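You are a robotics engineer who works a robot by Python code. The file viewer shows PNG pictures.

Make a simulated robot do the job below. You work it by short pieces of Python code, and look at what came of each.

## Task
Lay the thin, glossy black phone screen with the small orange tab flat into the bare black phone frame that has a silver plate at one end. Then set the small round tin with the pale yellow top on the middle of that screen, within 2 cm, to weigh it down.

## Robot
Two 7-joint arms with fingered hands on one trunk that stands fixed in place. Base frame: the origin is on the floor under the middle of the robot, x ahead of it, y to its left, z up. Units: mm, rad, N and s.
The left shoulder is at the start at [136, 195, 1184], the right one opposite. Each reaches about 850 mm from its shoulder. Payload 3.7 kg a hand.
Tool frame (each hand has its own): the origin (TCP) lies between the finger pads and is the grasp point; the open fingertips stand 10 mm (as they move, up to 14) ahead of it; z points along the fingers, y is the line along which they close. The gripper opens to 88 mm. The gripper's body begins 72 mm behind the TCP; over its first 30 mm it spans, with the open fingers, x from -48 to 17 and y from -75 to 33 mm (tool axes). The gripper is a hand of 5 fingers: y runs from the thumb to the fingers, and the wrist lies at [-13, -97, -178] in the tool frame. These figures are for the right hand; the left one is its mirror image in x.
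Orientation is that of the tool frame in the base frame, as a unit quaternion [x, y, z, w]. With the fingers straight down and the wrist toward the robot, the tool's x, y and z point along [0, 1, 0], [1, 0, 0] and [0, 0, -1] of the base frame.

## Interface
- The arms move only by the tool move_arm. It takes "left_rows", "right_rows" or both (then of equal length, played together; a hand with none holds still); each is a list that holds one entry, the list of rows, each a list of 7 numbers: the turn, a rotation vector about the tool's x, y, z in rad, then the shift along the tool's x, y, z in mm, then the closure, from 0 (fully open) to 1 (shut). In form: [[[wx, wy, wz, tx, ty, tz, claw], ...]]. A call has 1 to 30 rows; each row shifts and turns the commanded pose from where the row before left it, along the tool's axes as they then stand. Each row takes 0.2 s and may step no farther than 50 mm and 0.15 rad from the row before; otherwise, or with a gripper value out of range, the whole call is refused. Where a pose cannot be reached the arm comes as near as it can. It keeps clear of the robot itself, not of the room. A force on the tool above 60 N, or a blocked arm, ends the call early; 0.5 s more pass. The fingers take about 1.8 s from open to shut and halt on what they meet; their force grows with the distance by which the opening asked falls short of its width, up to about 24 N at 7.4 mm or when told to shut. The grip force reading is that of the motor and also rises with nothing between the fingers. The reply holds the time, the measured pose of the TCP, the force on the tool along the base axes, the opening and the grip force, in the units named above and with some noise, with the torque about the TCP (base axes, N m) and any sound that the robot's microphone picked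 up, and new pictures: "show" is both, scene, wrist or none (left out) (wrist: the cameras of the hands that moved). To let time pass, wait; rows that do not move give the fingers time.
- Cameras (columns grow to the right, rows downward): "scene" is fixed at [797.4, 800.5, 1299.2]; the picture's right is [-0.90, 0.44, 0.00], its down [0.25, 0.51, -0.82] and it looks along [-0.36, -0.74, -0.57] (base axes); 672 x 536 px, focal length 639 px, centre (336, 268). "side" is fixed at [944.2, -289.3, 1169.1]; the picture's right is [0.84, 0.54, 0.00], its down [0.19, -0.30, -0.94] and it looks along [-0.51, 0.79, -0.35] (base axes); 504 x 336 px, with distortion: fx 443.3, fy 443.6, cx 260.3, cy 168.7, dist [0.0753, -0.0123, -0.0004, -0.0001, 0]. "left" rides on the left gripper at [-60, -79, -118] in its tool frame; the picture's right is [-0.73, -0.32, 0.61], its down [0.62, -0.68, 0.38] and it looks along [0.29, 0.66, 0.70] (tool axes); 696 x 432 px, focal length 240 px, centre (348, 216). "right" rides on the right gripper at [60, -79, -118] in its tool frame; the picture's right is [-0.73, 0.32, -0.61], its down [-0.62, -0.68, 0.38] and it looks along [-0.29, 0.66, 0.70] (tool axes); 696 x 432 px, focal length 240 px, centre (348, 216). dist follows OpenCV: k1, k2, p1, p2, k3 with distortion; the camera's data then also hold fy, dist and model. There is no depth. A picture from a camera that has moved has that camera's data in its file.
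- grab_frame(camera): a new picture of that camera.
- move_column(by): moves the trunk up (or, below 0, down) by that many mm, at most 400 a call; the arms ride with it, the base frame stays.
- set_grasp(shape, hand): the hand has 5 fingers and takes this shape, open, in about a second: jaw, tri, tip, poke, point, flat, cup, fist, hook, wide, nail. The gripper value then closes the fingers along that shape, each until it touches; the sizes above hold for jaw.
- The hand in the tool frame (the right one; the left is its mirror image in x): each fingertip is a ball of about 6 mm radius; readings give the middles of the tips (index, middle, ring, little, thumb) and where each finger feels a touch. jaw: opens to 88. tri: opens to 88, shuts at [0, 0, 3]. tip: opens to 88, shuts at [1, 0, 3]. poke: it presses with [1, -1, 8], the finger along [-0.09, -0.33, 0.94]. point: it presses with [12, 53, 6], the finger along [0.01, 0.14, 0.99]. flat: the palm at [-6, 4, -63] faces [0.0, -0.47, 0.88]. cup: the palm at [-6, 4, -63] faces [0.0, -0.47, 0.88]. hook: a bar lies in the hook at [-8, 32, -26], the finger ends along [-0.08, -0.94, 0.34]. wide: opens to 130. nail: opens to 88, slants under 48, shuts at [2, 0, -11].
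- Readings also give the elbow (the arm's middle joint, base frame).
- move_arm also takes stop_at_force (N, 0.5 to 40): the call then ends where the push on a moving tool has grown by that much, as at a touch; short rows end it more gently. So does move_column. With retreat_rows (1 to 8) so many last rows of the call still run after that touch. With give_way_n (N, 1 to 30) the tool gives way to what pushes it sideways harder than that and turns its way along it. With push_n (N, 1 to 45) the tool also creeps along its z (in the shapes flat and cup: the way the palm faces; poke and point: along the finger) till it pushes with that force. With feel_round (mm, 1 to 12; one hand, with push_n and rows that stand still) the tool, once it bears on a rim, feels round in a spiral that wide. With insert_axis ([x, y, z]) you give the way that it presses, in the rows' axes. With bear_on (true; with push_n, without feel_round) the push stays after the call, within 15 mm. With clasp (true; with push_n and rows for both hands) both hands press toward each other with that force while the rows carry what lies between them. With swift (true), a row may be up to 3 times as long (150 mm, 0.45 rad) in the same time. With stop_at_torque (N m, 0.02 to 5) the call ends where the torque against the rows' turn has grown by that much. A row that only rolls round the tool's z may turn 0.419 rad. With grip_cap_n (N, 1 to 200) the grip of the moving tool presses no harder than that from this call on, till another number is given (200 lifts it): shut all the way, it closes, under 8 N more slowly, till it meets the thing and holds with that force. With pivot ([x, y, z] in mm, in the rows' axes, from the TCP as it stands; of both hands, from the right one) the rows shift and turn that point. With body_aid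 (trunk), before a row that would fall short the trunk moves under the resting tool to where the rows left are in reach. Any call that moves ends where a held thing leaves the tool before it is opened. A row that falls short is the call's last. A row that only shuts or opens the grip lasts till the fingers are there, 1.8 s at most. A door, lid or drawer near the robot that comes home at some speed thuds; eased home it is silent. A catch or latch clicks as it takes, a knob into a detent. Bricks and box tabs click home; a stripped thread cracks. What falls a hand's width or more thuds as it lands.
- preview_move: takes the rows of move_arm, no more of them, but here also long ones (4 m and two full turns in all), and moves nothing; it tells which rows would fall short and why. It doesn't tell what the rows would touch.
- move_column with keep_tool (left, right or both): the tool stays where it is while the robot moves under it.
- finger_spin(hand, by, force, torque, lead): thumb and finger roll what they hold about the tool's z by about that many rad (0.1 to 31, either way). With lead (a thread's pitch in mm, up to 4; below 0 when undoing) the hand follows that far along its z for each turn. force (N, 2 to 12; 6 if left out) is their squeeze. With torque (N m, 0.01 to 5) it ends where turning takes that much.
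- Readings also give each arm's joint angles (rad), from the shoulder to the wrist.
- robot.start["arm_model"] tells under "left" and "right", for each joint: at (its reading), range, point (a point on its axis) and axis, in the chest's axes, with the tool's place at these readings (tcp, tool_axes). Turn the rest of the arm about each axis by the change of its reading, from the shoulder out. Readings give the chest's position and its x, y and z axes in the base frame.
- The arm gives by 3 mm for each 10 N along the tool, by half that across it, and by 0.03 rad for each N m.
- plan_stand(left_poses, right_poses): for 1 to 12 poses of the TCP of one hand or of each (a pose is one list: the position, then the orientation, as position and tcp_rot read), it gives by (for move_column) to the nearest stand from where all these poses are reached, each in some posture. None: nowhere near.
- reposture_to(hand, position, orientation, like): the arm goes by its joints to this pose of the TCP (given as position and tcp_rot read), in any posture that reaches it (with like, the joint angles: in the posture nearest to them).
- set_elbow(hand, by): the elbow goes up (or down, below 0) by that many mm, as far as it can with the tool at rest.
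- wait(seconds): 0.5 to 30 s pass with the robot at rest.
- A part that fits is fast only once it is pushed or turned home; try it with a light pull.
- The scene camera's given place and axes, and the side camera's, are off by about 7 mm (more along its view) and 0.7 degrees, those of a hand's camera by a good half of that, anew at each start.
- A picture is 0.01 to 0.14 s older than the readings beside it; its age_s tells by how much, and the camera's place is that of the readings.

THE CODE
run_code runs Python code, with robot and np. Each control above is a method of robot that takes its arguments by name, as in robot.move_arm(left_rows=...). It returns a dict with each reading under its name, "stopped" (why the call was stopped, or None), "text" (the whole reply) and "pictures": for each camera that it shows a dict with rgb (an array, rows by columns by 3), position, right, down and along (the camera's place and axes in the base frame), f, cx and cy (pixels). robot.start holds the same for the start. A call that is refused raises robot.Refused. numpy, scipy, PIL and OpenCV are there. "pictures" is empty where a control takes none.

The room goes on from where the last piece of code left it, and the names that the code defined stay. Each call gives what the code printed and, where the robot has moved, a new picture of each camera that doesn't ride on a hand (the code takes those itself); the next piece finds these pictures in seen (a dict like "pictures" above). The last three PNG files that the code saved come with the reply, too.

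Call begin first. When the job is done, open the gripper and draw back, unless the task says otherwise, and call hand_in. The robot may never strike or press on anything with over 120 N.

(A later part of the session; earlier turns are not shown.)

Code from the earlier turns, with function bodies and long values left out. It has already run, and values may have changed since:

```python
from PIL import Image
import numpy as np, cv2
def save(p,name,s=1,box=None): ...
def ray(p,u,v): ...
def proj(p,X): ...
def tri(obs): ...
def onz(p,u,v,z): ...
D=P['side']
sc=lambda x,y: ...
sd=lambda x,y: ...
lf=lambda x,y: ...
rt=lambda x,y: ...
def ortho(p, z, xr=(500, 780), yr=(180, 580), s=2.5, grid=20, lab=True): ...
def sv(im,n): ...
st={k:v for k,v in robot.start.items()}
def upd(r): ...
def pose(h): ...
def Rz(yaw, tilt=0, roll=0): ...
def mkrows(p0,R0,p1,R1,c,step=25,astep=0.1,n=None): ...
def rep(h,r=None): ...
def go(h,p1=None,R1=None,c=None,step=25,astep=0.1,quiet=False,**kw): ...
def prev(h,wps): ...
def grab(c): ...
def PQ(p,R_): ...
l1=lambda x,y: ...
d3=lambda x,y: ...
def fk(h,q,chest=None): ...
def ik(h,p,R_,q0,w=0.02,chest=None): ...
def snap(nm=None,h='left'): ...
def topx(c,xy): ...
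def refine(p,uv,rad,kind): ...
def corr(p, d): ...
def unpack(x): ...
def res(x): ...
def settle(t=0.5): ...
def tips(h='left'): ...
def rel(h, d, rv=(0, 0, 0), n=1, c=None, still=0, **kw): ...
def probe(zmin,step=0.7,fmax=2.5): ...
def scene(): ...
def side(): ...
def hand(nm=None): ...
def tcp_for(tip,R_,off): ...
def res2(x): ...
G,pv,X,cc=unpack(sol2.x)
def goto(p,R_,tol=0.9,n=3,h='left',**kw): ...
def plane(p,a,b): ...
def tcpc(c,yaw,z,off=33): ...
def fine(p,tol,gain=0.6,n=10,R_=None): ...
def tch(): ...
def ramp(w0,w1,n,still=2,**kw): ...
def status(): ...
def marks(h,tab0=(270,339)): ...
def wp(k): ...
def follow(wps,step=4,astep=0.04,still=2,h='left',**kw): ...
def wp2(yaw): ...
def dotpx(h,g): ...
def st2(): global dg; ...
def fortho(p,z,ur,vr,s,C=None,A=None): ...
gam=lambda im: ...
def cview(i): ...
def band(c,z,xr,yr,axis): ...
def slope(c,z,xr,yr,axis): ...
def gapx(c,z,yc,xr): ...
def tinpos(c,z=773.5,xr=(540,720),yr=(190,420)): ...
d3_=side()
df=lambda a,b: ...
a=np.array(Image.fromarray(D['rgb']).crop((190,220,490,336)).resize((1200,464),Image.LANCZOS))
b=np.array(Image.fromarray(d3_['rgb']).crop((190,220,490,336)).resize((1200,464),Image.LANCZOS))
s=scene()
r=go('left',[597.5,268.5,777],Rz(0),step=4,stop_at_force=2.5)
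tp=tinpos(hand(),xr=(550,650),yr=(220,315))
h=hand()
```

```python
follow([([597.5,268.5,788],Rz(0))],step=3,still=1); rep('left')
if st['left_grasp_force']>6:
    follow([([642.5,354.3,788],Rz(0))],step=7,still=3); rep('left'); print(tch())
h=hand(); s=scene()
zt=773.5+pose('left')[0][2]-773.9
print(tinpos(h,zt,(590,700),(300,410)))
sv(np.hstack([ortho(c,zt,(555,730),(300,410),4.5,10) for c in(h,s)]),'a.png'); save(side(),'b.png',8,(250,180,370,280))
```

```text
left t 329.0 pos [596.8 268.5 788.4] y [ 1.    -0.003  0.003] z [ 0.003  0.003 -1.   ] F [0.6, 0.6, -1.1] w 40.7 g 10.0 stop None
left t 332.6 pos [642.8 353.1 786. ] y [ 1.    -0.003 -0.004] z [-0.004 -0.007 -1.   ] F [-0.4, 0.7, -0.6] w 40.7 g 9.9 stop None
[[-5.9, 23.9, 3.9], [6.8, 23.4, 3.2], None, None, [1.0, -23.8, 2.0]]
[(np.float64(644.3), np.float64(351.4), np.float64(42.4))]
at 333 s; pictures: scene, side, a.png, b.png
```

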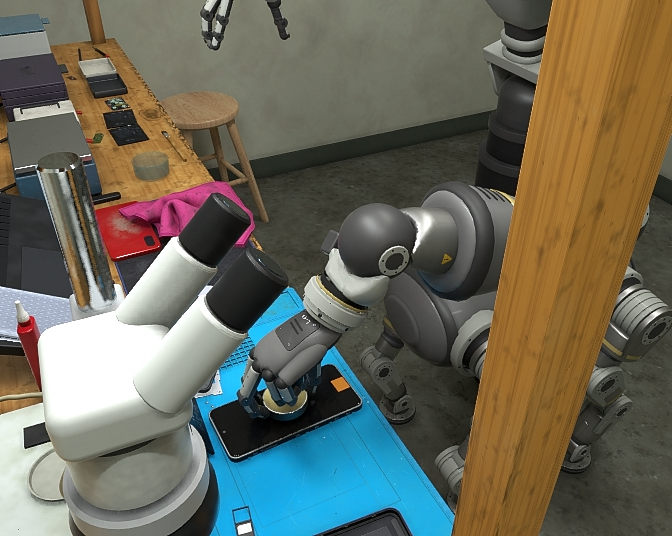

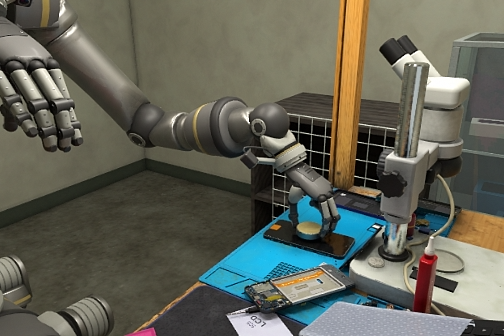

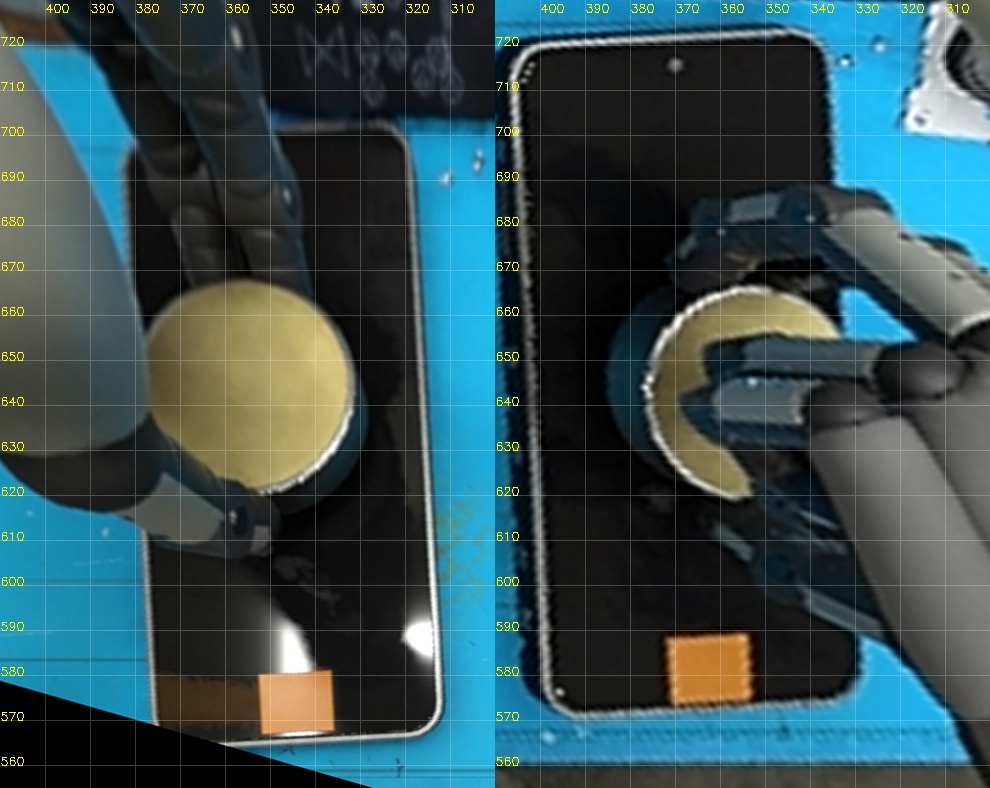

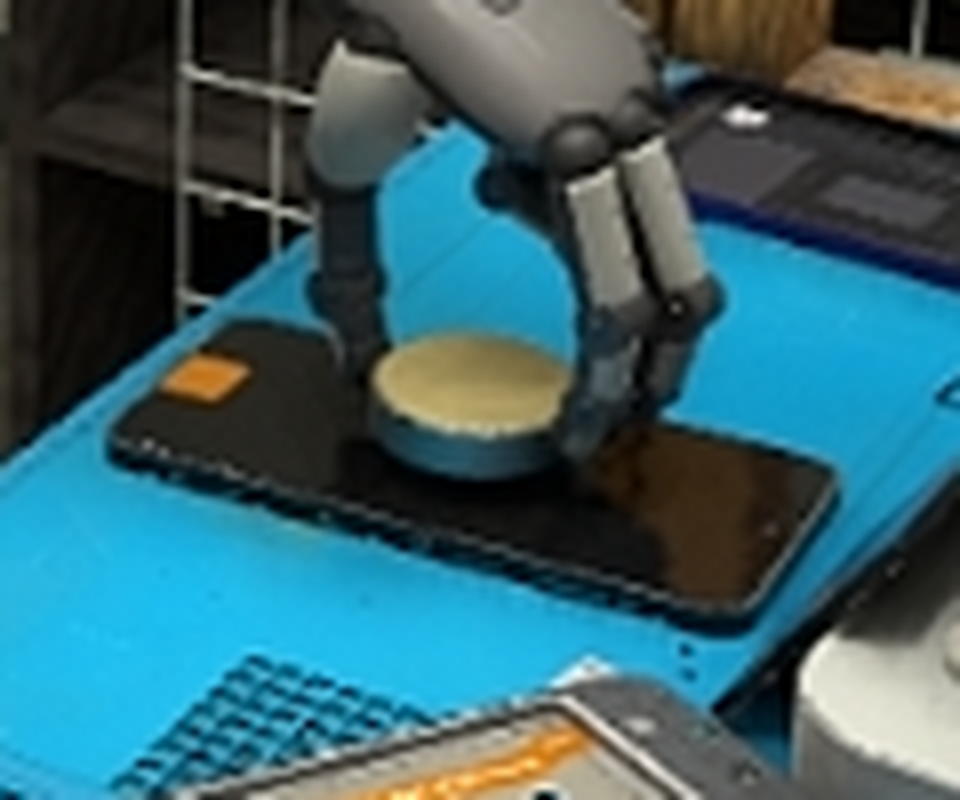

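```python
rel('left',[-0.5,0.5,-2.5],n=2,still=2)
hit=False
for i in range(9):
    rel('left',[0,0,-0.9],n=1,still=3); F=st['left_mean force']; print(pose('left')[0],F)
    if F[2]>0.7: hit=True;break
    if pose('left')[0][2]<778.5:break
if hit:
    ramp(36,50,2,still=1); ramp(50,62,2,still=3); print(st['left_width'],tch(),st['left_mean force'])
    rel('left',[0,0,12],n=3); rel('left',[0,0,40],n=3); rep('left')
h=hand(); save(h,'a.png',2)
```

```text
[643.1 354.5 783.6] [-0.02, 0.18, -0.23]
[643.1 355.4 781.4] [-0.11, 0.33, -0.38]
[643.1 355.5 781.4] [-0.37, 0.07, -0.26]
[643.  355.5 781.2] [0.22, -0.08, 0.6]
[643.  355.5 781. ] [0.0, 0.0, 1.64]
62.8 [None, [10.0, 37.9, 9.8], None, None, None] [-0.23, 0.04, 2.28]
left t 343.3 pos [642.  354.8 832.3] y [ 1.    -0.003 -0.004] z [-0.004 -0.007 -1.   ] F [-0.2, 0.4, -0.4] w 62.3 g 0.0 stop None
at 343 s; pictures: scene, side, a.png
```

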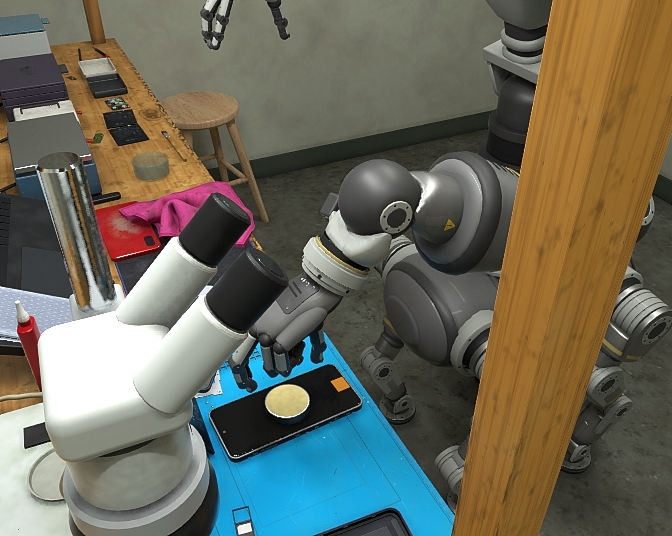

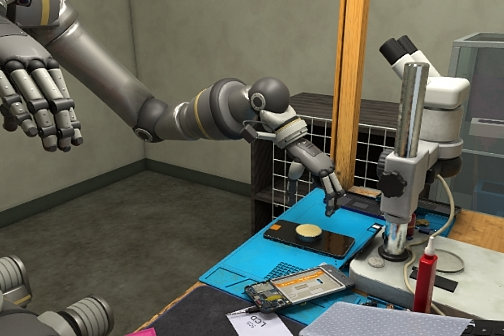

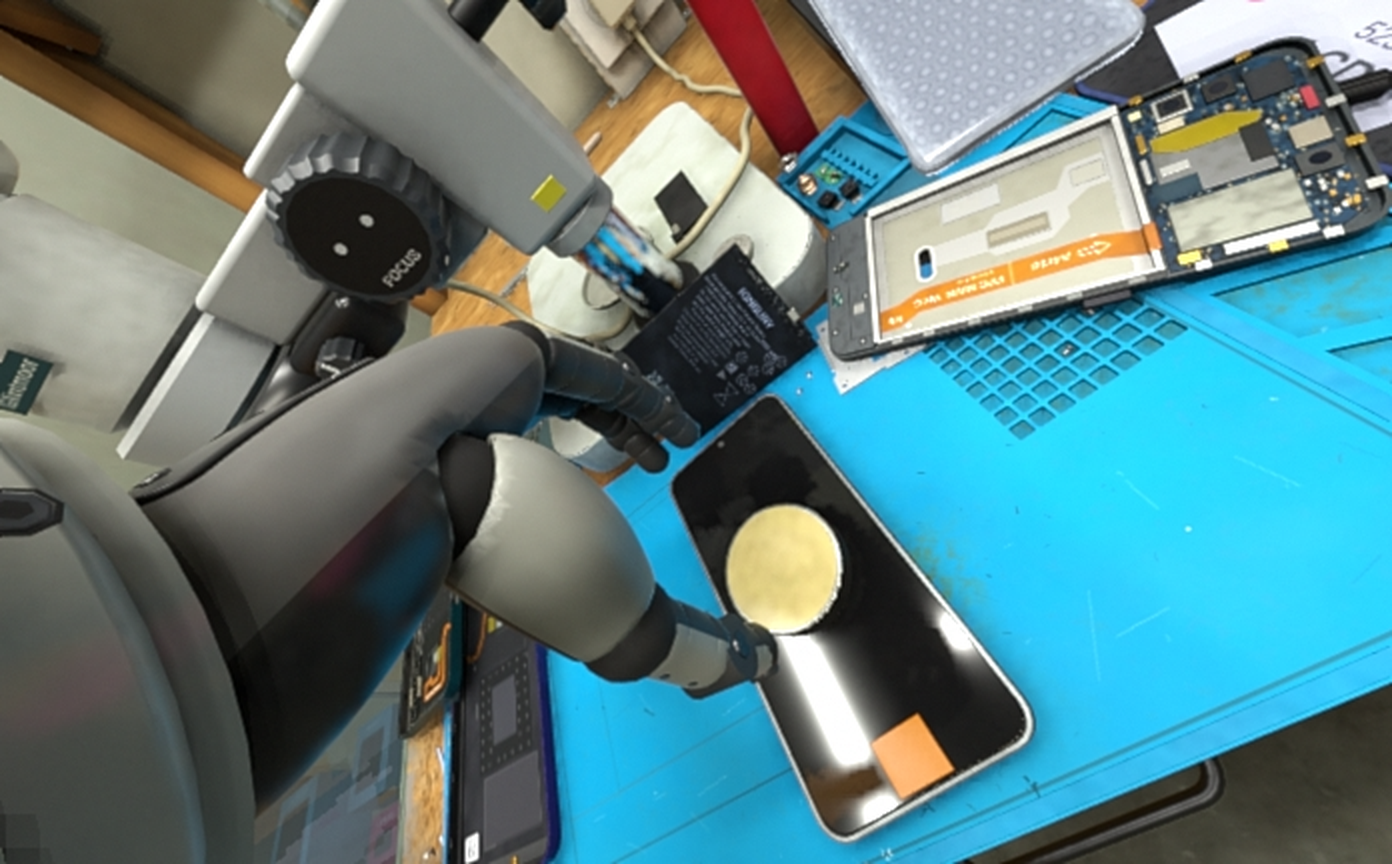

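```python
hF=h
rel('left',[0,0,30],n=2,c=0)
go('left',[400,370,950],Rz(0),step=30); settle(1.5)
s=scene(); d=side()
print('tin',tinpos(s,780.3,(590,700),(300,410)),tinpos(hF,780.3,(590,700),(300,410)))
dot=onz(s,*refine(s,proj(s,[713.2,357.4,770.5])[0],2.5,'b'),770.5); tab=onz(s,*refine(s,proj(s,[575,350,770.7])[0],17,'o'),770.7)
print('dot',dot,'tab',tab,'screen centre',(tab+(dot-tab)*67.5/138.2).round(1))
print(st['left_width'],st['left_fingertips'],st['right_fingertips'])
save(s,'a.png',6,(195,350,380,475)); save(d,'b.png',4,(190,180,450,336))
```

```text
left t 346.6 pos [401.6 367.7 951.7] y [ 1.     0.    -0.003] z [-0.003  0.    -1.   ] F [0.3, 0.0, -0.2] w 81.6 g 0.0 stop None
tin [(np.float64(640.9), np.float64(354.7), np.float64(47.9))] [(np.float64(633.6), np.float64(357.5), np.float64(54.5))]
dot [713.  357.4 770.5] tab [575.1 349.8 770.7] screen centre [642.5 353.5 770.6]
81.6 [[-6.5, 48.7, 1.4], [6.8, 50.5, 3.6], [20.1, -5.6, -47.1], [29.8, -6.9, -51.8], [-0.2, -49.7, 0.7]] [[5.2, 49.7, 1.8], [-8.6, 50.1, 3.3], [-23.0, 50.3, -0.3], [-36.0, 46.6, -16.0], [0.4, -50.2, 0.6]]
at 348 s; pictures: scene, side, a.png, b.png
```

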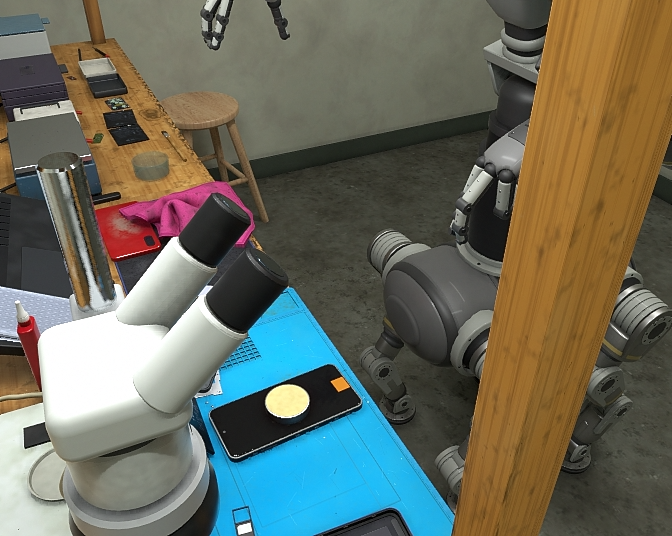

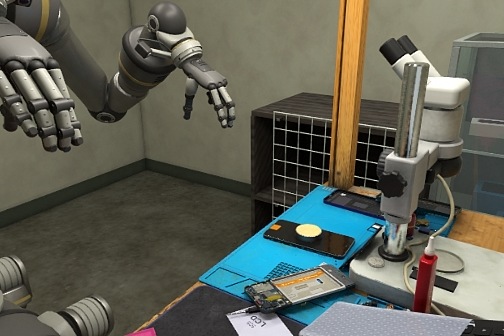

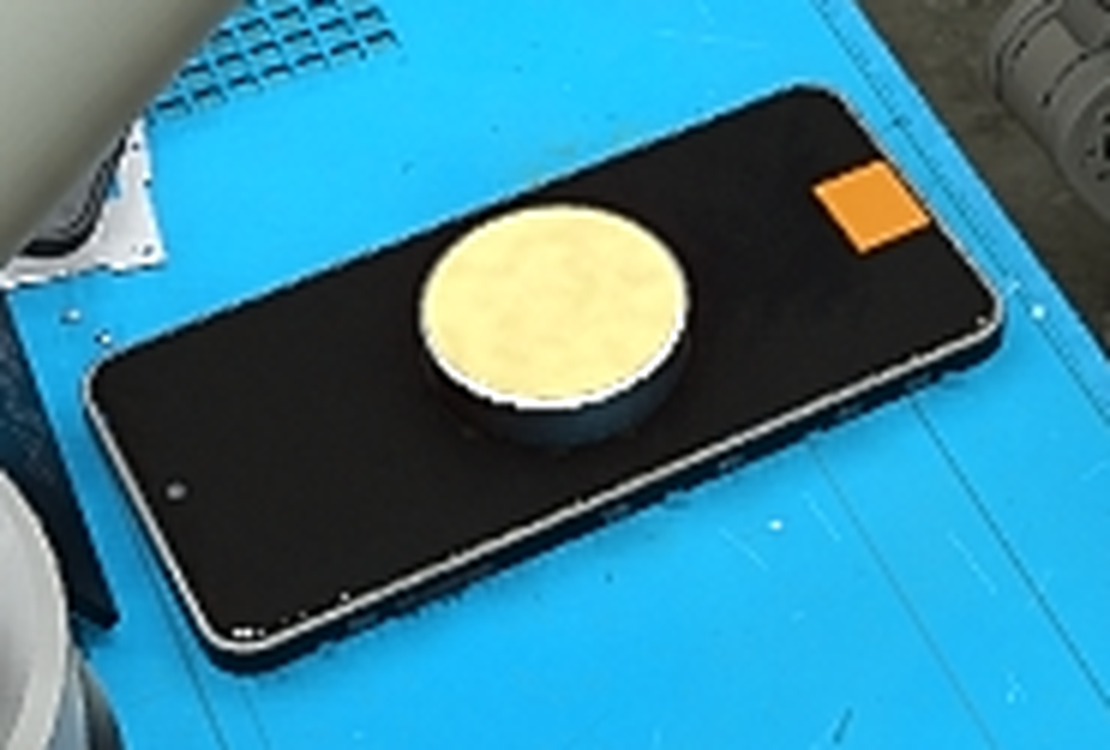

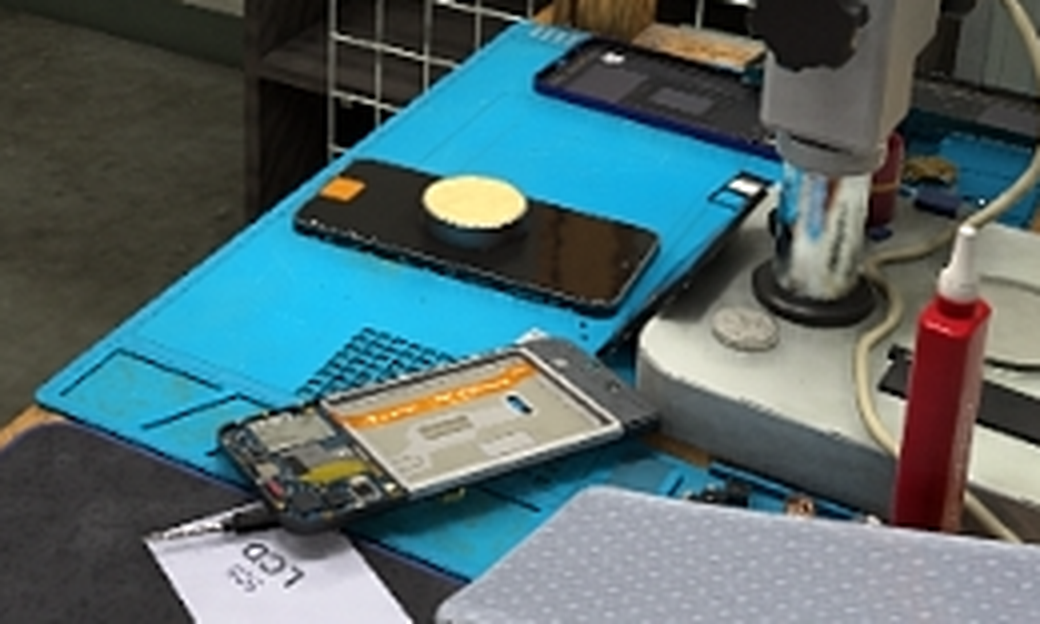

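Request:
hand_in()

```text
Handed in.
```

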